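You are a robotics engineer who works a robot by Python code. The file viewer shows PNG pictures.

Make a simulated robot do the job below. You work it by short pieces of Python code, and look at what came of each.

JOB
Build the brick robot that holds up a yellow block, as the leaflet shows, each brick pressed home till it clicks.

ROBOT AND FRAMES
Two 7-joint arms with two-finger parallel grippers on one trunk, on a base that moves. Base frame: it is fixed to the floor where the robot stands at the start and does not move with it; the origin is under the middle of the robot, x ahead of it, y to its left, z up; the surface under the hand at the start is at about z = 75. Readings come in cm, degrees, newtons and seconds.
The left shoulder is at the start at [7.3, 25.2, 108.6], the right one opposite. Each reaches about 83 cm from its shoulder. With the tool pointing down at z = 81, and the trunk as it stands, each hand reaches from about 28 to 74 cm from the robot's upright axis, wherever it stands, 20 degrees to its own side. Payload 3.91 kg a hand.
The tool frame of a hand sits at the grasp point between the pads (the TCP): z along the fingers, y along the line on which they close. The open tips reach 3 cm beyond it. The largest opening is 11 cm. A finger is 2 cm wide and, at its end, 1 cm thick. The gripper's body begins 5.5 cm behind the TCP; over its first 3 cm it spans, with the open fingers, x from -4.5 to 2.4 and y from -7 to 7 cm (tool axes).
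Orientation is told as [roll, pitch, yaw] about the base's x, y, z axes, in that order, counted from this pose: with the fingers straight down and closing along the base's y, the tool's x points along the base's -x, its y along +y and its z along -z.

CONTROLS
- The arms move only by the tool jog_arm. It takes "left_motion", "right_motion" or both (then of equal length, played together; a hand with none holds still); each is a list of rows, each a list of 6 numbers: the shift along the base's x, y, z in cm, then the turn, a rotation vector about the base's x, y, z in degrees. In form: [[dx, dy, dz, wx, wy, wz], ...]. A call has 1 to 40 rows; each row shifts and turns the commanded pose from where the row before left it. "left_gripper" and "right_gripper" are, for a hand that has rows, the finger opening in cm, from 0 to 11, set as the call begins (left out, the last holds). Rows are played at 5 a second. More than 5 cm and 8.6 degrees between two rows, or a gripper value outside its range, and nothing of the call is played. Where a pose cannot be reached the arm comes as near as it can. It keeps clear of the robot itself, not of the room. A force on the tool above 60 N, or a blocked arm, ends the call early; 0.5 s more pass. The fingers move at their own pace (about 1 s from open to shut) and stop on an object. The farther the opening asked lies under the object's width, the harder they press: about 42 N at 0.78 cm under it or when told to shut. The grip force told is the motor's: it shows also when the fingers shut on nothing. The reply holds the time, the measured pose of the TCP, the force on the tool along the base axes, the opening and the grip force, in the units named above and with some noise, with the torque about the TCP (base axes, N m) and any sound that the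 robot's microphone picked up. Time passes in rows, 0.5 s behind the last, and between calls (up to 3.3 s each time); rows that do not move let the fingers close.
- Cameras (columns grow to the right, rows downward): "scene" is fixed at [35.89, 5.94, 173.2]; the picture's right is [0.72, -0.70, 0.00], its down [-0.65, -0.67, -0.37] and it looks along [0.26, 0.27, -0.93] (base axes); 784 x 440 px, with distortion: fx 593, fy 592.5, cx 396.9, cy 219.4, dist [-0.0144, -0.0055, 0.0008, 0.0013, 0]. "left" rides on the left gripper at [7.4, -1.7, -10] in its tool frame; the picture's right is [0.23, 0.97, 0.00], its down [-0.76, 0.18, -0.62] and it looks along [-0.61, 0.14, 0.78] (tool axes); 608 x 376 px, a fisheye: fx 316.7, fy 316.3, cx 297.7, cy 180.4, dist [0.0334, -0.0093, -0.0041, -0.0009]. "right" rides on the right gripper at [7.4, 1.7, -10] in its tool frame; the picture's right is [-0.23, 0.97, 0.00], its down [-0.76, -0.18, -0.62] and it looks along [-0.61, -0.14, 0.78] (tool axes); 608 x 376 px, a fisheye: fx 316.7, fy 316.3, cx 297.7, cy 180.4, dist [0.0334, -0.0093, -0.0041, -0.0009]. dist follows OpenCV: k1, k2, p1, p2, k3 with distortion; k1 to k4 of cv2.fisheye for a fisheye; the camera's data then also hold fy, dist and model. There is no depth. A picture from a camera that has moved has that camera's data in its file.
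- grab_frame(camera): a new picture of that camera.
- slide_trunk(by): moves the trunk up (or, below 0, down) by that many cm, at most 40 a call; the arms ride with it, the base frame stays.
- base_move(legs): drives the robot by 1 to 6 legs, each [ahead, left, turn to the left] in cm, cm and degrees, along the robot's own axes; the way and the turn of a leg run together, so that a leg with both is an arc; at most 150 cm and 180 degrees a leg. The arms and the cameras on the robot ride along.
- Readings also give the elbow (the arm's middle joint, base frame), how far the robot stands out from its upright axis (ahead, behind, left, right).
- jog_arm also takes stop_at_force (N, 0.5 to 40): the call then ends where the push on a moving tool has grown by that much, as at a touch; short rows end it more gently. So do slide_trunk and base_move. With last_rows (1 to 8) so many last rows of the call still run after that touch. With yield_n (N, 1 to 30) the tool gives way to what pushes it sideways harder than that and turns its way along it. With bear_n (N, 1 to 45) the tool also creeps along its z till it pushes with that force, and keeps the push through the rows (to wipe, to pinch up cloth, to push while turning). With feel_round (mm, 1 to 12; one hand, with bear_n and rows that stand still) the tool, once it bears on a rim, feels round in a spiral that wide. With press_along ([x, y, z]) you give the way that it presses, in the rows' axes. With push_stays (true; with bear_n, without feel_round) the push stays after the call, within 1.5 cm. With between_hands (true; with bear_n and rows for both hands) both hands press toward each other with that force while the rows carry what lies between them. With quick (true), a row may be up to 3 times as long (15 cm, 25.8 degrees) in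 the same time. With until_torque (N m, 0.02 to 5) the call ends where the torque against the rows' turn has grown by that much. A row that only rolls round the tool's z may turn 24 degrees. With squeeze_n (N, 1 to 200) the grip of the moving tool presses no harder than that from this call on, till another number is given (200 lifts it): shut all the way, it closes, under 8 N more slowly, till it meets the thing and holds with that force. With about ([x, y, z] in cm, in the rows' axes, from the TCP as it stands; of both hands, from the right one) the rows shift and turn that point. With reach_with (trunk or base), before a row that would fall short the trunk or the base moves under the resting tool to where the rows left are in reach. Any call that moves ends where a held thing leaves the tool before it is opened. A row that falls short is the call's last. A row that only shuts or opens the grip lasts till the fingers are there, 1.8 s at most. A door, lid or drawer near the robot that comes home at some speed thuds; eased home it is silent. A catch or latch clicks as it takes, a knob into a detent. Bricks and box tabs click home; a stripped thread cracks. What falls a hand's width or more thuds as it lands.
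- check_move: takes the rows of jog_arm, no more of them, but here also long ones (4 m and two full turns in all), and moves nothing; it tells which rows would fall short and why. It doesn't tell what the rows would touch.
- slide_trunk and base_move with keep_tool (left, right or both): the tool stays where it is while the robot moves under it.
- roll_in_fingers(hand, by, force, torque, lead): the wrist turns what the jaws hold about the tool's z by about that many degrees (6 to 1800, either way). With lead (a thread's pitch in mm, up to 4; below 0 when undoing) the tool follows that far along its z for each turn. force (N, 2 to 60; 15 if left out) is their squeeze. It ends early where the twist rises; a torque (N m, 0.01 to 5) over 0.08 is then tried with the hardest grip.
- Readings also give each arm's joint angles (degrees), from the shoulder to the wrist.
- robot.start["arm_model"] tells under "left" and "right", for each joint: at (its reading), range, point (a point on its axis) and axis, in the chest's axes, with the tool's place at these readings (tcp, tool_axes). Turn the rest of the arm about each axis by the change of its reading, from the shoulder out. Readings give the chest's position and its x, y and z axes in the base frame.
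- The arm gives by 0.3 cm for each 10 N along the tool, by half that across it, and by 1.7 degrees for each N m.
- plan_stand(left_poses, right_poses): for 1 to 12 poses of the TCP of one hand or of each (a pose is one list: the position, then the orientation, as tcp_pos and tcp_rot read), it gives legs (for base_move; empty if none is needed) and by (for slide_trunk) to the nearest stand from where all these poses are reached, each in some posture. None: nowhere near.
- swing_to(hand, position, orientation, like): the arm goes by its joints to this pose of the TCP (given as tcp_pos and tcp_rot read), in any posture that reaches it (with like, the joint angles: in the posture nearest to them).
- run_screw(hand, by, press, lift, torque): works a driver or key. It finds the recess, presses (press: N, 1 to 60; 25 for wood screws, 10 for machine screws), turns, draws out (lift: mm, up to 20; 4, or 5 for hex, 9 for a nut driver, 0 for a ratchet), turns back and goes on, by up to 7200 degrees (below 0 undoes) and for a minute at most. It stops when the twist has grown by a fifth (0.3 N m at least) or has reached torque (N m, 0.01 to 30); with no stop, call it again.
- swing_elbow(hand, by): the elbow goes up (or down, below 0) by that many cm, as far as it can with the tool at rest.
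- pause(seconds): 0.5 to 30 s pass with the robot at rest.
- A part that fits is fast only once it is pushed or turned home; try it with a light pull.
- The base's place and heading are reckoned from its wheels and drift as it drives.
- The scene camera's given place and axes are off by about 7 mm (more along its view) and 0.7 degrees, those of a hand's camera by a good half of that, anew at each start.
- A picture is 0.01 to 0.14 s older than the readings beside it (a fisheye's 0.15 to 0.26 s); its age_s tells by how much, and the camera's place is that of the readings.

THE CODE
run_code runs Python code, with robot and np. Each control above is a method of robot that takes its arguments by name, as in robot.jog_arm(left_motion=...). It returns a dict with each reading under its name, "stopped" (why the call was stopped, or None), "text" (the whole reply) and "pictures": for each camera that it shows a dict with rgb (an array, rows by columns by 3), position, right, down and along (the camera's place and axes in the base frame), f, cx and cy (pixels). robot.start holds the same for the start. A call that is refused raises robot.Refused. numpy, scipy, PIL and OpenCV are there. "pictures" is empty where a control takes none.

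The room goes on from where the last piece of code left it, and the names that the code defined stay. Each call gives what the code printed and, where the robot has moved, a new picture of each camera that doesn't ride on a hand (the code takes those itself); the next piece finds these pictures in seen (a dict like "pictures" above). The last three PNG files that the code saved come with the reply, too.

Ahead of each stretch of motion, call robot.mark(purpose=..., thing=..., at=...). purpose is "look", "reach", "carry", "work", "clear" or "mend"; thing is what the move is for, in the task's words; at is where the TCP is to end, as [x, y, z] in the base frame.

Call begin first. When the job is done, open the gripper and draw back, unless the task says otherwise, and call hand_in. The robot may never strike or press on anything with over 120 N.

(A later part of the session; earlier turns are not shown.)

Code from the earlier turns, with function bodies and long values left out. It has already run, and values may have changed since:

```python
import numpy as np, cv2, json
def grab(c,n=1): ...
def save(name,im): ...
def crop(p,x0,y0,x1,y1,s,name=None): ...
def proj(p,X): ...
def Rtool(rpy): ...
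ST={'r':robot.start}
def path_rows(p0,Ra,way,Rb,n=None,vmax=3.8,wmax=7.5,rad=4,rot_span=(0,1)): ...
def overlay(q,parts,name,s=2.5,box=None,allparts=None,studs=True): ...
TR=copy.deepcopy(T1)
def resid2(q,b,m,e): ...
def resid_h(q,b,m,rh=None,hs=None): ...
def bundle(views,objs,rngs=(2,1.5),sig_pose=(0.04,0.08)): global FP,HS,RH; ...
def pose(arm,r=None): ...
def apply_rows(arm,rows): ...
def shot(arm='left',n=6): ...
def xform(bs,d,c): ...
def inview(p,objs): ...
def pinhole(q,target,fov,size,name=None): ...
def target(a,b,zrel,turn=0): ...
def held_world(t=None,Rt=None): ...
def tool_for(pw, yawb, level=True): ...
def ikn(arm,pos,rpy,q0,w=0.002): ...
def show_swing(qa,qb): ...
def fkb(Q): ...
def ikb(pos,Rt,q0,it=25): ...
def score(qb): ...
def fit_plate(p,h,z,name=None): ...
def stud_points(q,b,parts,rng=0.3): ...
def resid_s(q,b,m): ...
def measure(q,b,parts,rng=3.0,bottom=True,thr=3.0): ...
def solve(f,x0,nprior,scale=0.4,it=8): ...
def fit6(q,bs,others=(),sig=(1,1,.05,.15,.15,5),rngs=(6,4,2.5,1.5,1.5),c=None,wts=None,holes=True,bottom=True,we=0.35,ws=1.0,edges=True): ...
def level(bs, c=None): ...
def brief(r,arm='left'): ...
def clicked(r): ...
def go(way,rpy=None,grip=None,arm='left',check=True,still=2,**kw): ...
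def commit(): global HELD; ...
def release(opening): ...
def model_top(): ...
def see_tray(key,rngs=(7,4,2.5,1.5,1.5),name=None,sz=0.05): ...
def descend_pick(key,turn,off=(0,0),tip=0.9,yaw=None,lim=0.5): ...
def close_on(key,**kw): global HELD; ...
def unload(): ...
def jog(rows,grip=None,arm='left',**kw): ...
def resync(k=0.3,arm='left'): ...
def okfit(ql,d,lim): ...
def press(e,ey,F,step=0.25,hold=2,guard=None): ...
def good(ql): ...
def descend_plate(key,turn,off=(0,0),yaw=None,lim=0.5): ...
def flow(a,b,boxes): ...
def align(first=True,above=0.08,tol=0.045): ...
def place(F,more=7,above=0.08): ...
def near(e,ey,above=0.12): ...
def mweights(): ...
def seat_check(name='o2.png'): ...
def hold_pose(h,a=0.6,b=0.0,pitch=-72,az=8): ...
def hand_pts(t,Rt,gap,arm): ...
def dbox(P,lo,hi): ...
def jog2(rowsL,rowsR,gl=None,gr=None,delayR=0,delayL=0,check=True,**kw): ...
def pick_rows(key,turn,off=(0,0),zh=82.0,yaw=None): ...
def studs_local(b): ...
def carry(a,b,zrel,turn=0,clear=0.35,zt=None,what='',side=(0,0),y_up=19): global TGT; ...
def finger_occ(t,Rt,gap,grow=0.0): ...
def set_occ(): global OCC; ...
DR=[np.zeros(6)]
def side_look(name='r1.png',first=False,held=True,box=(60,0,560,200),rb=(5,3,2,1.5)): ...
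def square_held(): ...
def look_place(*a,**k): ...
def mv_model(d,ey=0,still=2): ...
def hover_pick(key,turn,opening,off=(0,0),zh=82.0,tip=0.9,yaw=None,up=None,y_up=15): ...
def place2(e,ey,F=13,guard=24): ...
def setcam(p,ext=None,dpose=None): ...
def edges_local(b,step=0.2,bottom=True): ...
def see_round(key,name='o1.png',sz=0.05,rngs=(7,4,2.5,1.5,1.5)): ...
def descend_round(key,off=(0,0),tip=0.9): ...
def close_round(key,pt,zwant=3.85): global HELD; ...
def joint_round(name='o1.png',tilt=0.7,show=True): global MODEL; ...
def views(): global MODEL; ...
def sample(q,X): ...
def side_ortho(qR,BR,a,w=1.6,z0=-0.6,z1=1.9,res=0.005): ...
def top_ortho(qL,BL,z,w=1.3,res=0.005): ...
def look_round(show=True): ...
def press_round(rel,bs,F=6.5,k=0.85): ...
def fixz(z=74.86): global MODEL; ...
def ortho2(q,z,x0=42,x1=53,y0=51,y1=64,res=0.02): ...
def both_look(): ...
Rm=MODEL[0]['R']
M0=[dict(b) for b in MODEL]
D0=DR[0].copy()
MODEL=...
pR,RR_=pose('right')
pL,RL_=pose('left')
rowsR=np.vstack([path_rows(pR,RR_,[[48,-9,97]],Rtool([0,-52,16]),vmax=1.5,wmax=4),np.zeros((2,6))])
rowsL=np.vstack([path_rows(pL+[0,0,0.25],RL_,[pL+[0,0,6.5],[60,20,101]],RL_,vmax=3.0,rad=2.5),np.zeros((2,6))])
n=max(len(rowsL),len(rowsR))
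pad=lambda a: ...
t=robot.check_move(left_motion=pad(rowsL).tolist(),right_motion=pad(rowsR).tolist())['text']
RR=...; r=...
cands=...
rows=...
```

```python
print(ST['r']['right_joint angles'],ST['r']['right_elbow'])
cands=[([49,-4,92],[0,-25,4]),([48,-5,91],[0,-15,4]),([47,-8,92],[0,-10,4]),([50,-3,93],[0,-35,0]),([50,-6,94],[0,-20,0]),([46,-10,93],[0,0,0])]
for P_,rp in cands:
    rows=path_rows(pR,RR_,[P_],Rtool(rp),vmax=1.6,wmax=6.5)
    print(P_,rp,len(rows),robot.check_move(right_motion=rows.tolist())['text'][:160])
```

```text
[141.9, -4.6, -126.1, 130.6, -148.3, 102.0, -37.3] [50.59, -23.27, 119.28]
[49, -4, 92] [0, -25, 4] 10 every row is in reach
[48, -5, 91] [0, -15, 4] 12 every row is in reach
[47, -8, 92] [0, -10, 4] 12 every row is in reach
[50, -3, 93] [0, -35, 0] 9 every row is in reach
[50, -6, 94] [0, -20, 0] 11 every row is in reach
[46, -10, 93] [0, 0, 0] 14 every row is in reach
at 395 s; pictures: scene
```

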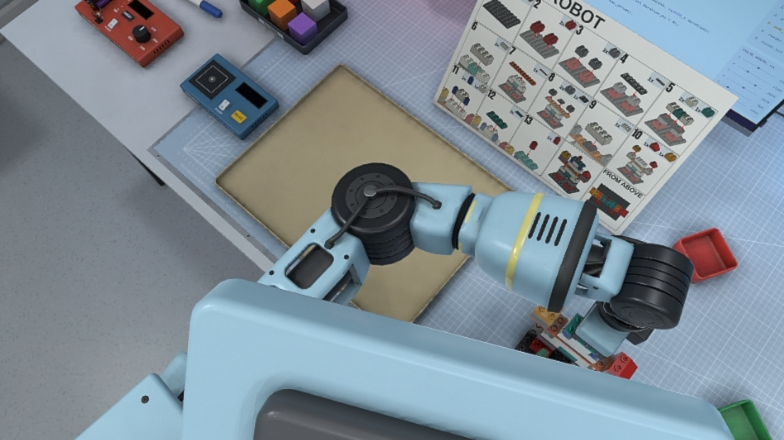

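```python
rowsR=np.vstack([path_rows(pR,RR_,[[49.3,-3.5,92.5]],Rtool([0,-34,3]),vmax=1.4,wmax=5),np.zeros((2,6))])
n=max(len(rowsL),len(rowsR)); t=robot.check_move(left_motion=pad(rowsL).tolist(),right_motion=pad(rowsR).tolist())['text']; print(len(rowsL),len(rowsR),t)
assert 'every row is in reach' in t
unload(); r=release(4.0)
assert r['left_grip_force']<3 and r['left_finger_gap']>3.7
robot.mark(purpose='clear',thing='the finished brick robot',at=[60,20,101])
r=jog2(rowsL,rowsR,gr=10.5)
RR=grab('right',8); save('r2.png',crop(RR,140,40,480,300,4)[::-1,::-1])
S=grab('scene',8); save('o1.png',crop(S,480,260,680,420,6))
```

```text
14 13 every row is in reach
t=395.7 stop= pos=[66.06, -1.64, 93.4] (cmd [66.06 -1.68 93.37]) rot=[0.3, 0.0, -85.4] F=[1.3, 0.5, 3.5] T=[0.0, -0.06, 0.0] gap=1.42 grip=42.5 
t=396.3 stop= pos=[66.08, -1.67, 93.21] (cmd [66.06 -1.68 93.37]) rot=[0.3, -0.1, -85.5] F=[0.1, 0.4, 0.3] T=[0.0, 0.01, 0.01] gap=4.03 grip=0.3 {'left_mean force': [0.3, 0.31, 1.05]}
t=399.2 stop= pos=[59.94, 20.13, 100.92] (cmd [ 60.    20.   100.98]) rot=[0.3, -0.1, -85.5] F=[-0.5, -0.3, -0.3] T=[-0.01, 0.02, -0.03] gap=4.03 grip=0.1 {'left_mean force': [-0.14, -0.06, 0.13]}
t=399.2 stop= pos=[49.19, -3.53, 92.59] (cmd [49.3 -3.5 92.5]) rot=[0.0, -33.9, 3.1] F=[-0.1, -0.4, -0.6] T=[0.02, 0.01, 0.01] gap=10.52 grip=0.0 {'left_mean force': [-0.14, -0.06, 0.13]}
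at 399 s; pictures: scene, r2.png, o1.png
```

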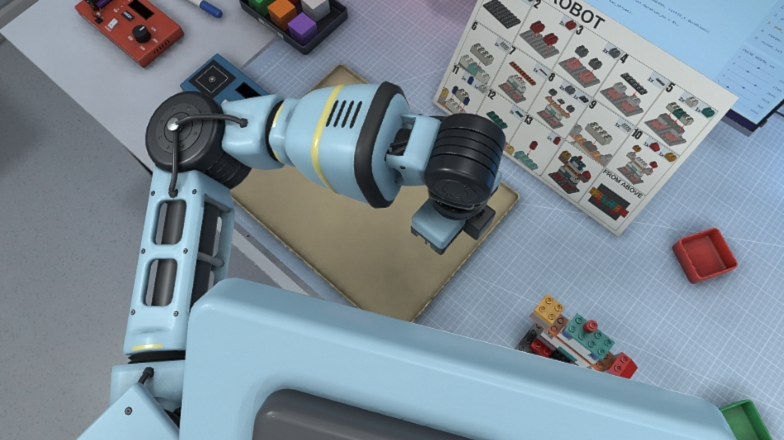

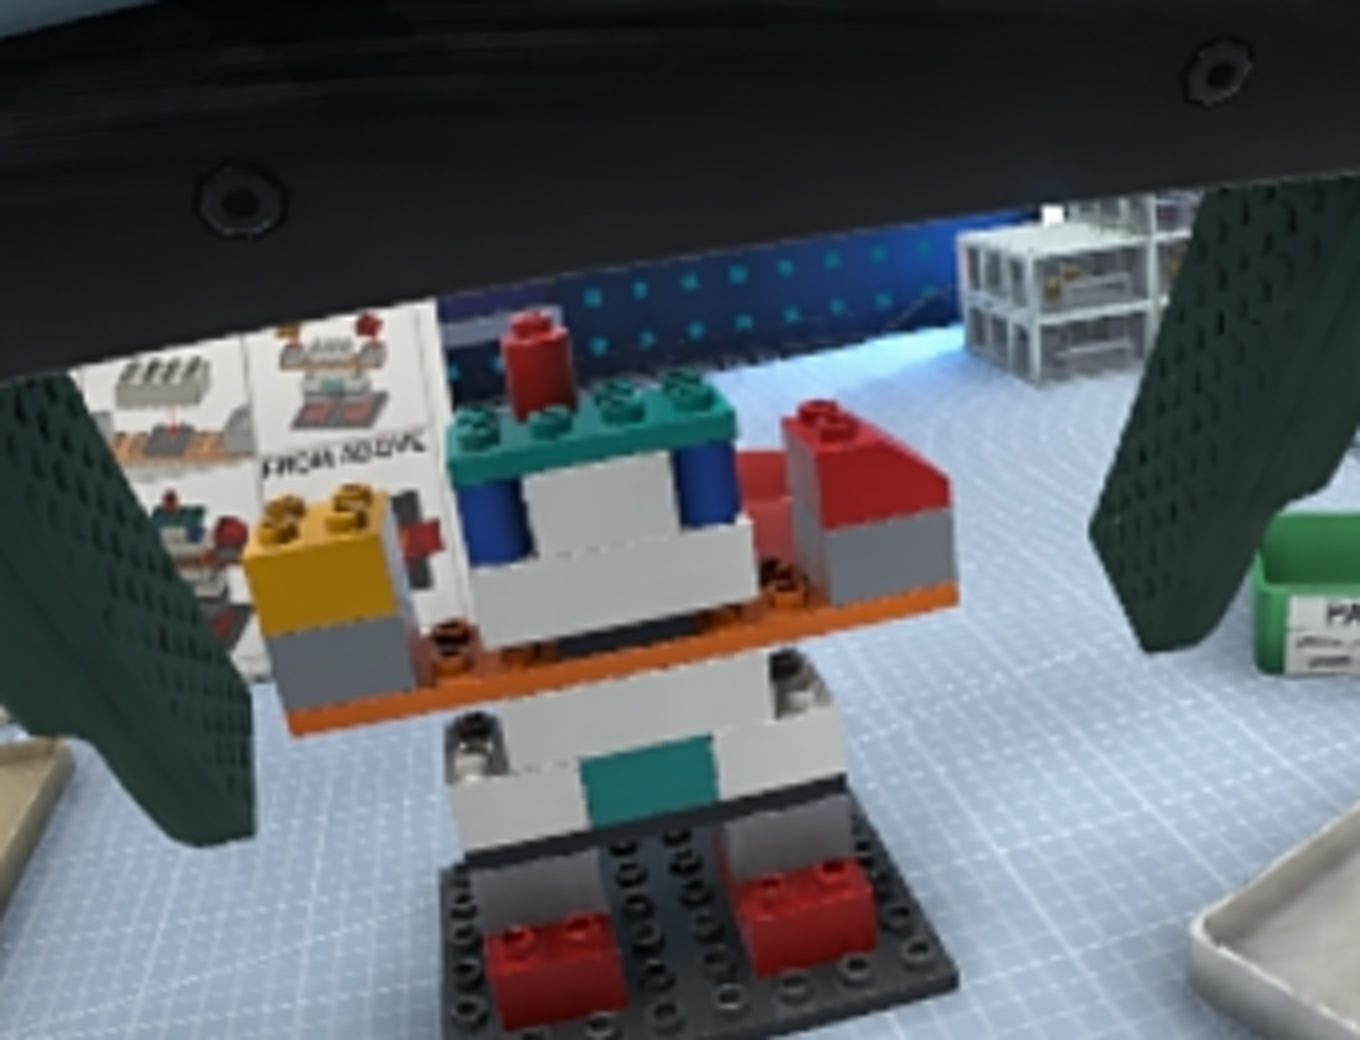

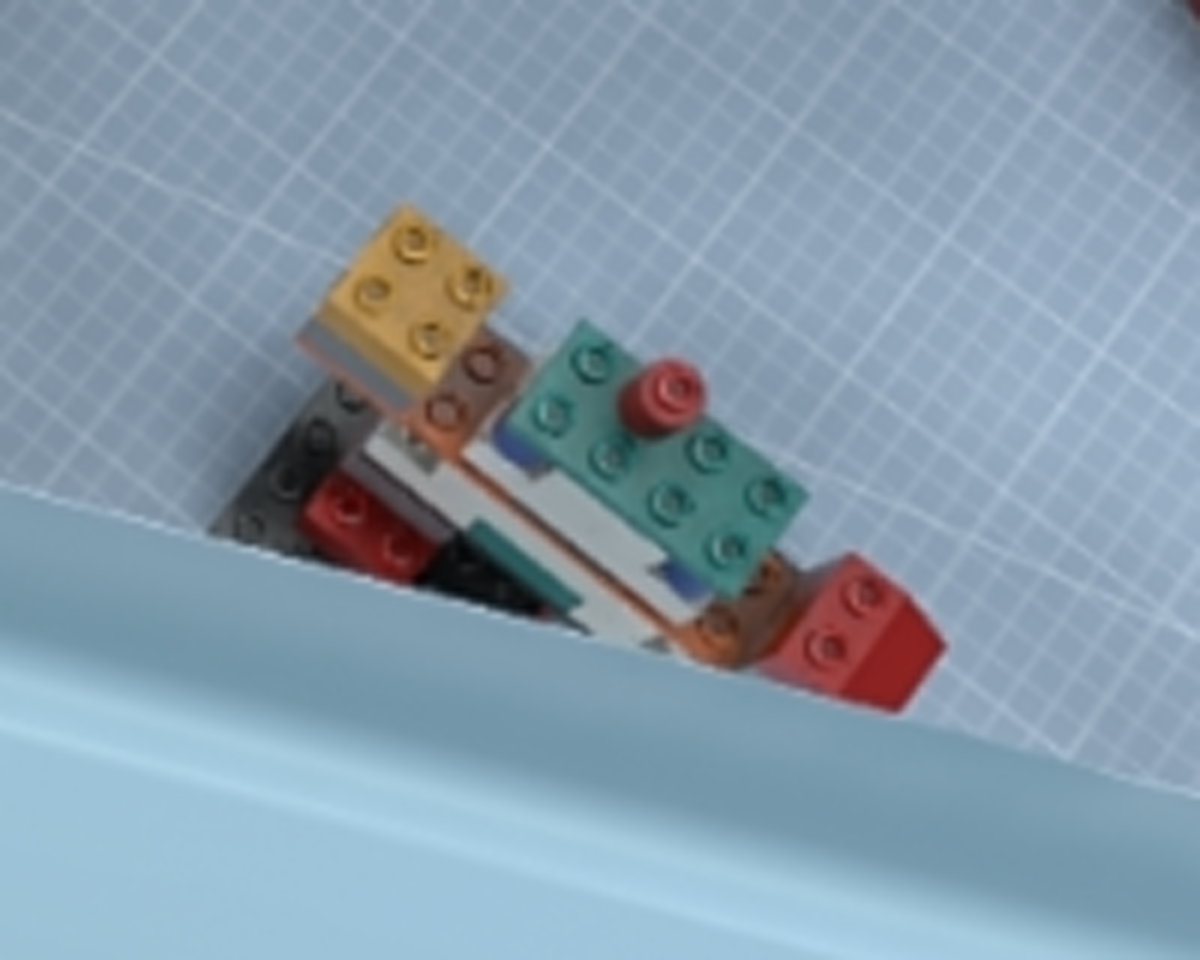

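```python
pr=shot('right',8); pr['tcp'],pr['Rt']=pr['read']; qR=setcam(pr); B=MODEL[0]; c=B['p']+B['R']@[-1.6,0,9.5]
G=xform(MODEL,DR[0],c)
G,dr,qr=fit6(qR,G,[],sig=(.6,.6,.6,.8,.8,.8),rngs=(12,8,5,3,2,1.5,1.5),c=c,holes=False,we=1.0); print(dr.round(2),qr, len(MODEL)-1,'parts; left in tray:',list(TR))
for i,b in enumerate(G):
    (h,),d,q_=fit6(qR,[b],G[:i]+G[i+1:],sig=(.02,.2,.3,.05,.05,.05),rngs=(4,2.5,1.5),holes=False,we=1.0)
    print(b.get('key'),'dy,dz',d[1:3].round(2),'n',q_['n'],'inl',q_['inl'])
save('r2.png',overlay(qR,G,None,4,(170,0,440,250),studs=False)[::-1,::-1])
S0=robot.start['pictures']['scene']; S=grab('scene',6)
def orth(q,z=75.5,res=0.12):
    xs=np.arange(105,35,-res); ys=np.arange(90,-40,-res); X,Y=np.meshgrid(xs,ys,indexing='ij'); P=np.stack([X,Y,0*X+z],-1)
    uv=proj(q,P.reshape(-1,3)).reshape(X.shape+(2,)).astype(np.float32); return cv2.remap(np.asarray(q['rgb'],np.float32),uv[...,0],uv[...,1],cv2.INTER_LINEAR)
try: save('o1.png',np.vstack([orth(S0),orth(S)]))
except Exception as ex: print(ex); save('o1.png',np.vstack([S0['rgb'],S['rgb']]))
```

```text
[-0.27 -0.12  0.12  0.03  0.6  -0.19] {'rms': 0.38, 'n': 1493, 'ns': 0, 'srms': 0, 'sd': array([0.013, 0.003, 0.006, 0.025, 0.088, 0.063]), 'inl': 0.89} 21 parts; left in tray: []
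None dy,dz [-0.   -0.04] n 216 inl 0.98
redB dy,dz [ 0.01 -0.07] n 41 inl 0.93
redA dy,dz [-0.01 -0.09] n 40 inl 0.82
gr_d dy,dz [0.01 0.05] n 40 inl 0.9
gr_f dy,dz [0.   0.04] n 43 inl 0.91
blk26 dy,dz [-0.01  0.01] n 94 inl 1.0
wh_b dy,dz [0.01 0.02] n 52 inl 0.94
teal dy,dz [ 0.01 -0.  ] n 40 inl 0.97
wh_f1 dy,dz [-0.    0.01] n 67 inl 0.9
w24b dy,dz [ 0.01 -0.  ] n 70 inl 0.93
orange dy,dz [-0.03  0.01] n 154 inl 0.93
blk22 dy,dz [-0.   -0.02] n 30 inl 0.97
gr_b1 dy,dz [-0.02  0.01] n 58 inl 1.0
gr_b2 dy,dz [0. 0.] n 55 inl 0.8
w24a dy,dz [-0.01  0.  ] n 77 inl 0.95
slope dy,dz [0.   0.01] n 81 inl 0.85
yellow dy,dz [ 0.01 -0.04] n 68 inl 0.82
blue1 dy,dz [ 0.01 -0.01] n 32 inl 0.97
wh_f2 dy,dz [0.03 0.  ] n 39 inl 0.9
blue2 dy,dz [-0.01 -0.  ] n 47 inl 1.0
teal24 dy,dz [ 0.   -0.04] n 75 inl 0.8
redr dy,dz [-0.01  0.05] n 9 inl 0.89
at 399 s; pictures: r2.png, o1.png
```

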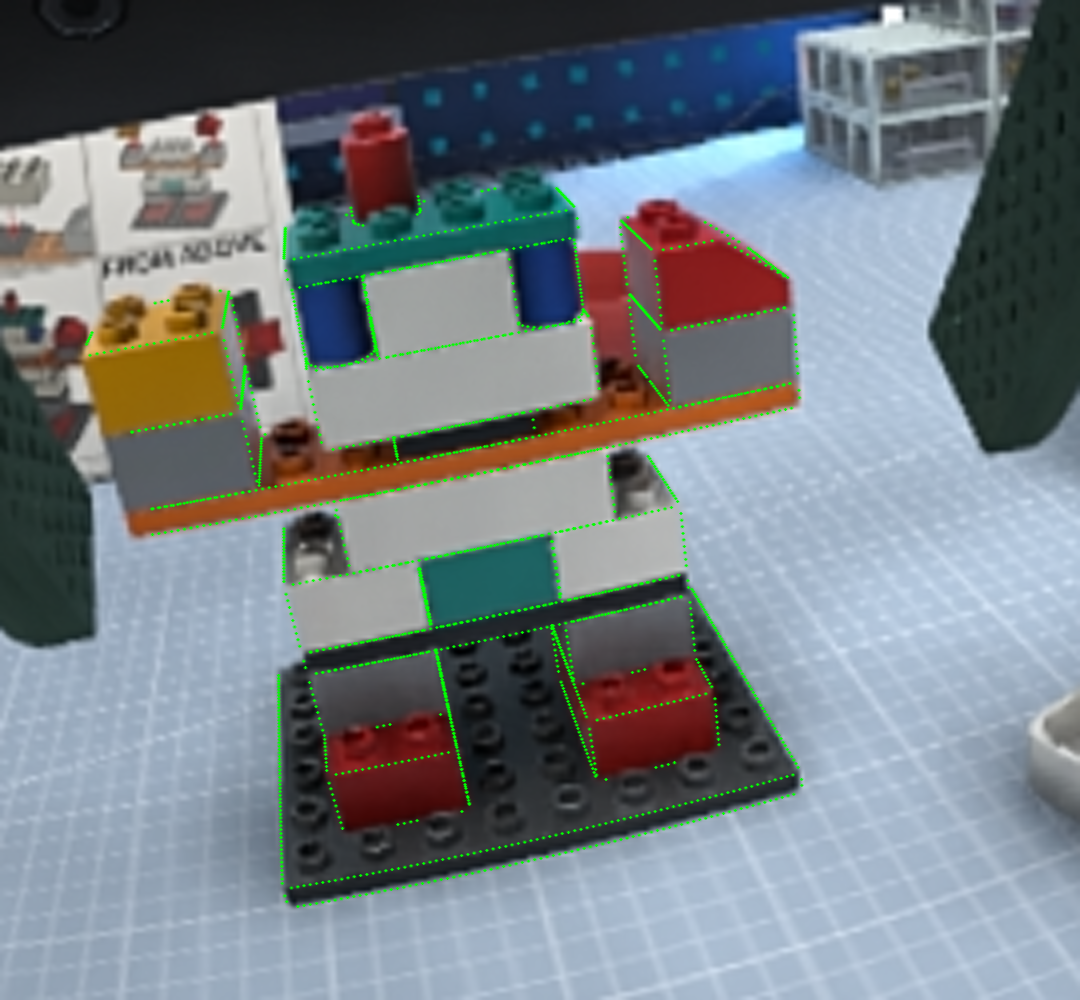

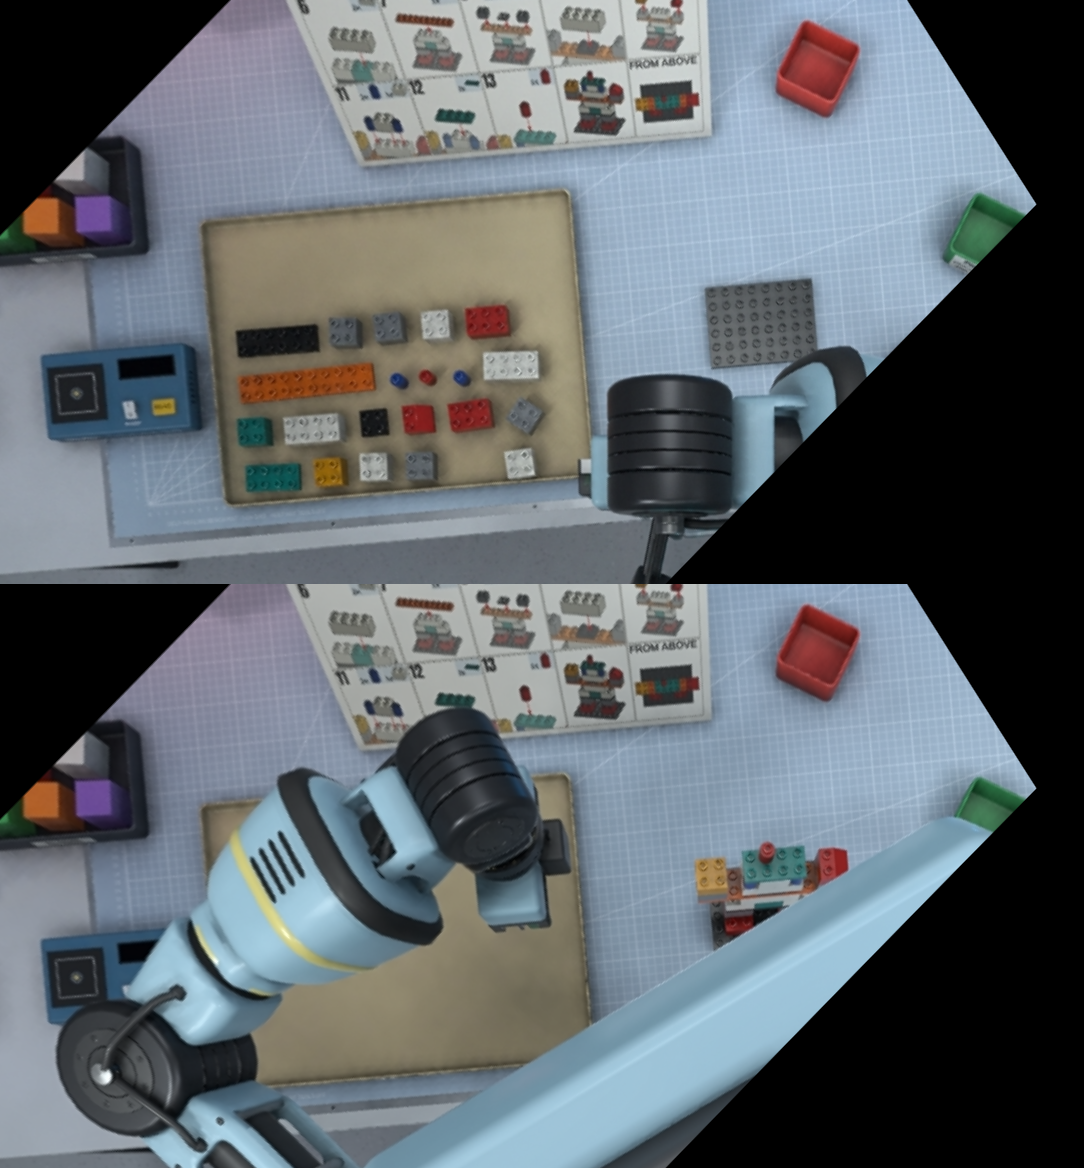

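```python
RR=grab('right',4); save('r2.png',crop(RR,0,0,608,376,2)[::-1,::-1])
save('r1.png',crop(robot.start['pictures']['right'],0,0,608,376,2)[::-1,::-1])
```

```text
at 399 s; pictures: r2.png, r1.png
```

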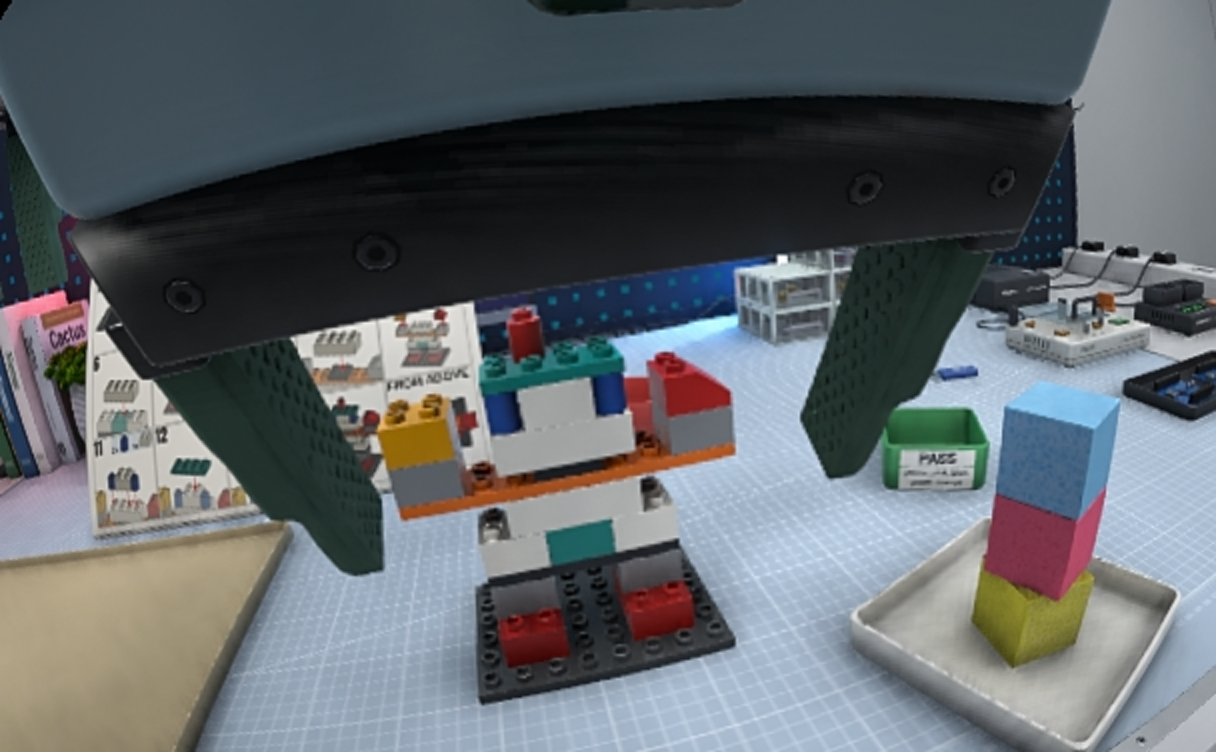

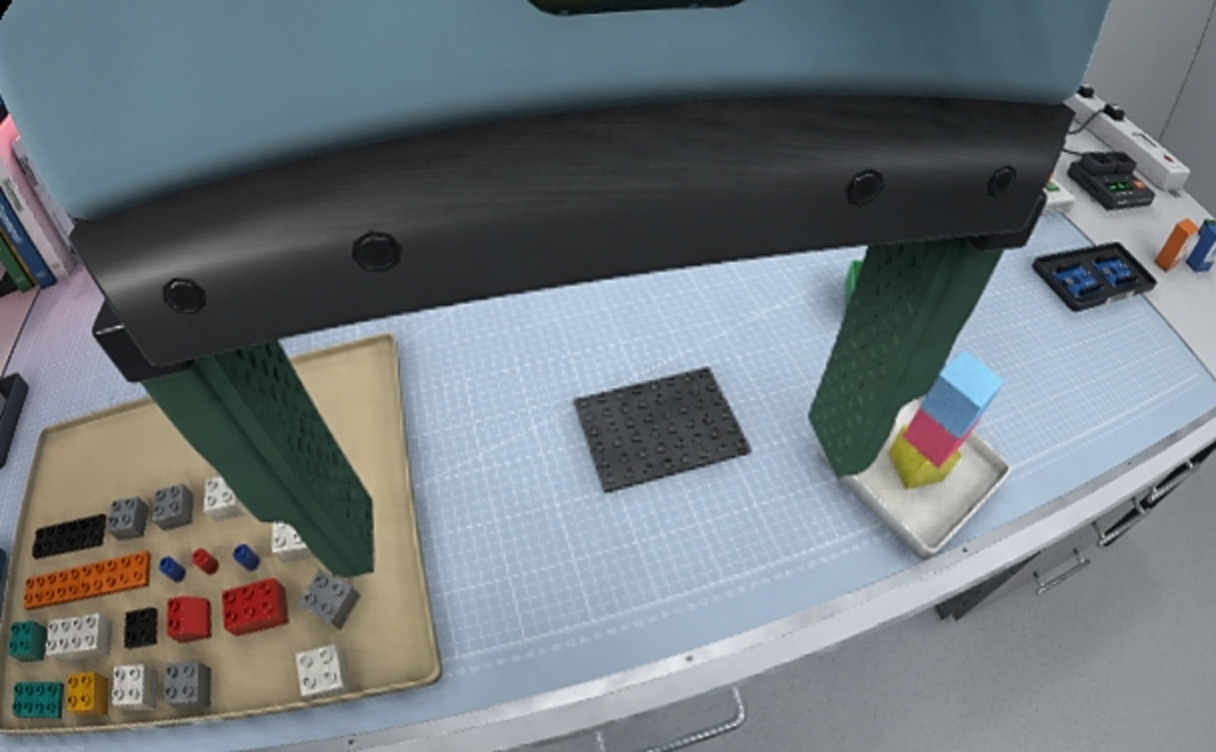

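Request:
hand_in()

```text
Handed in.
```

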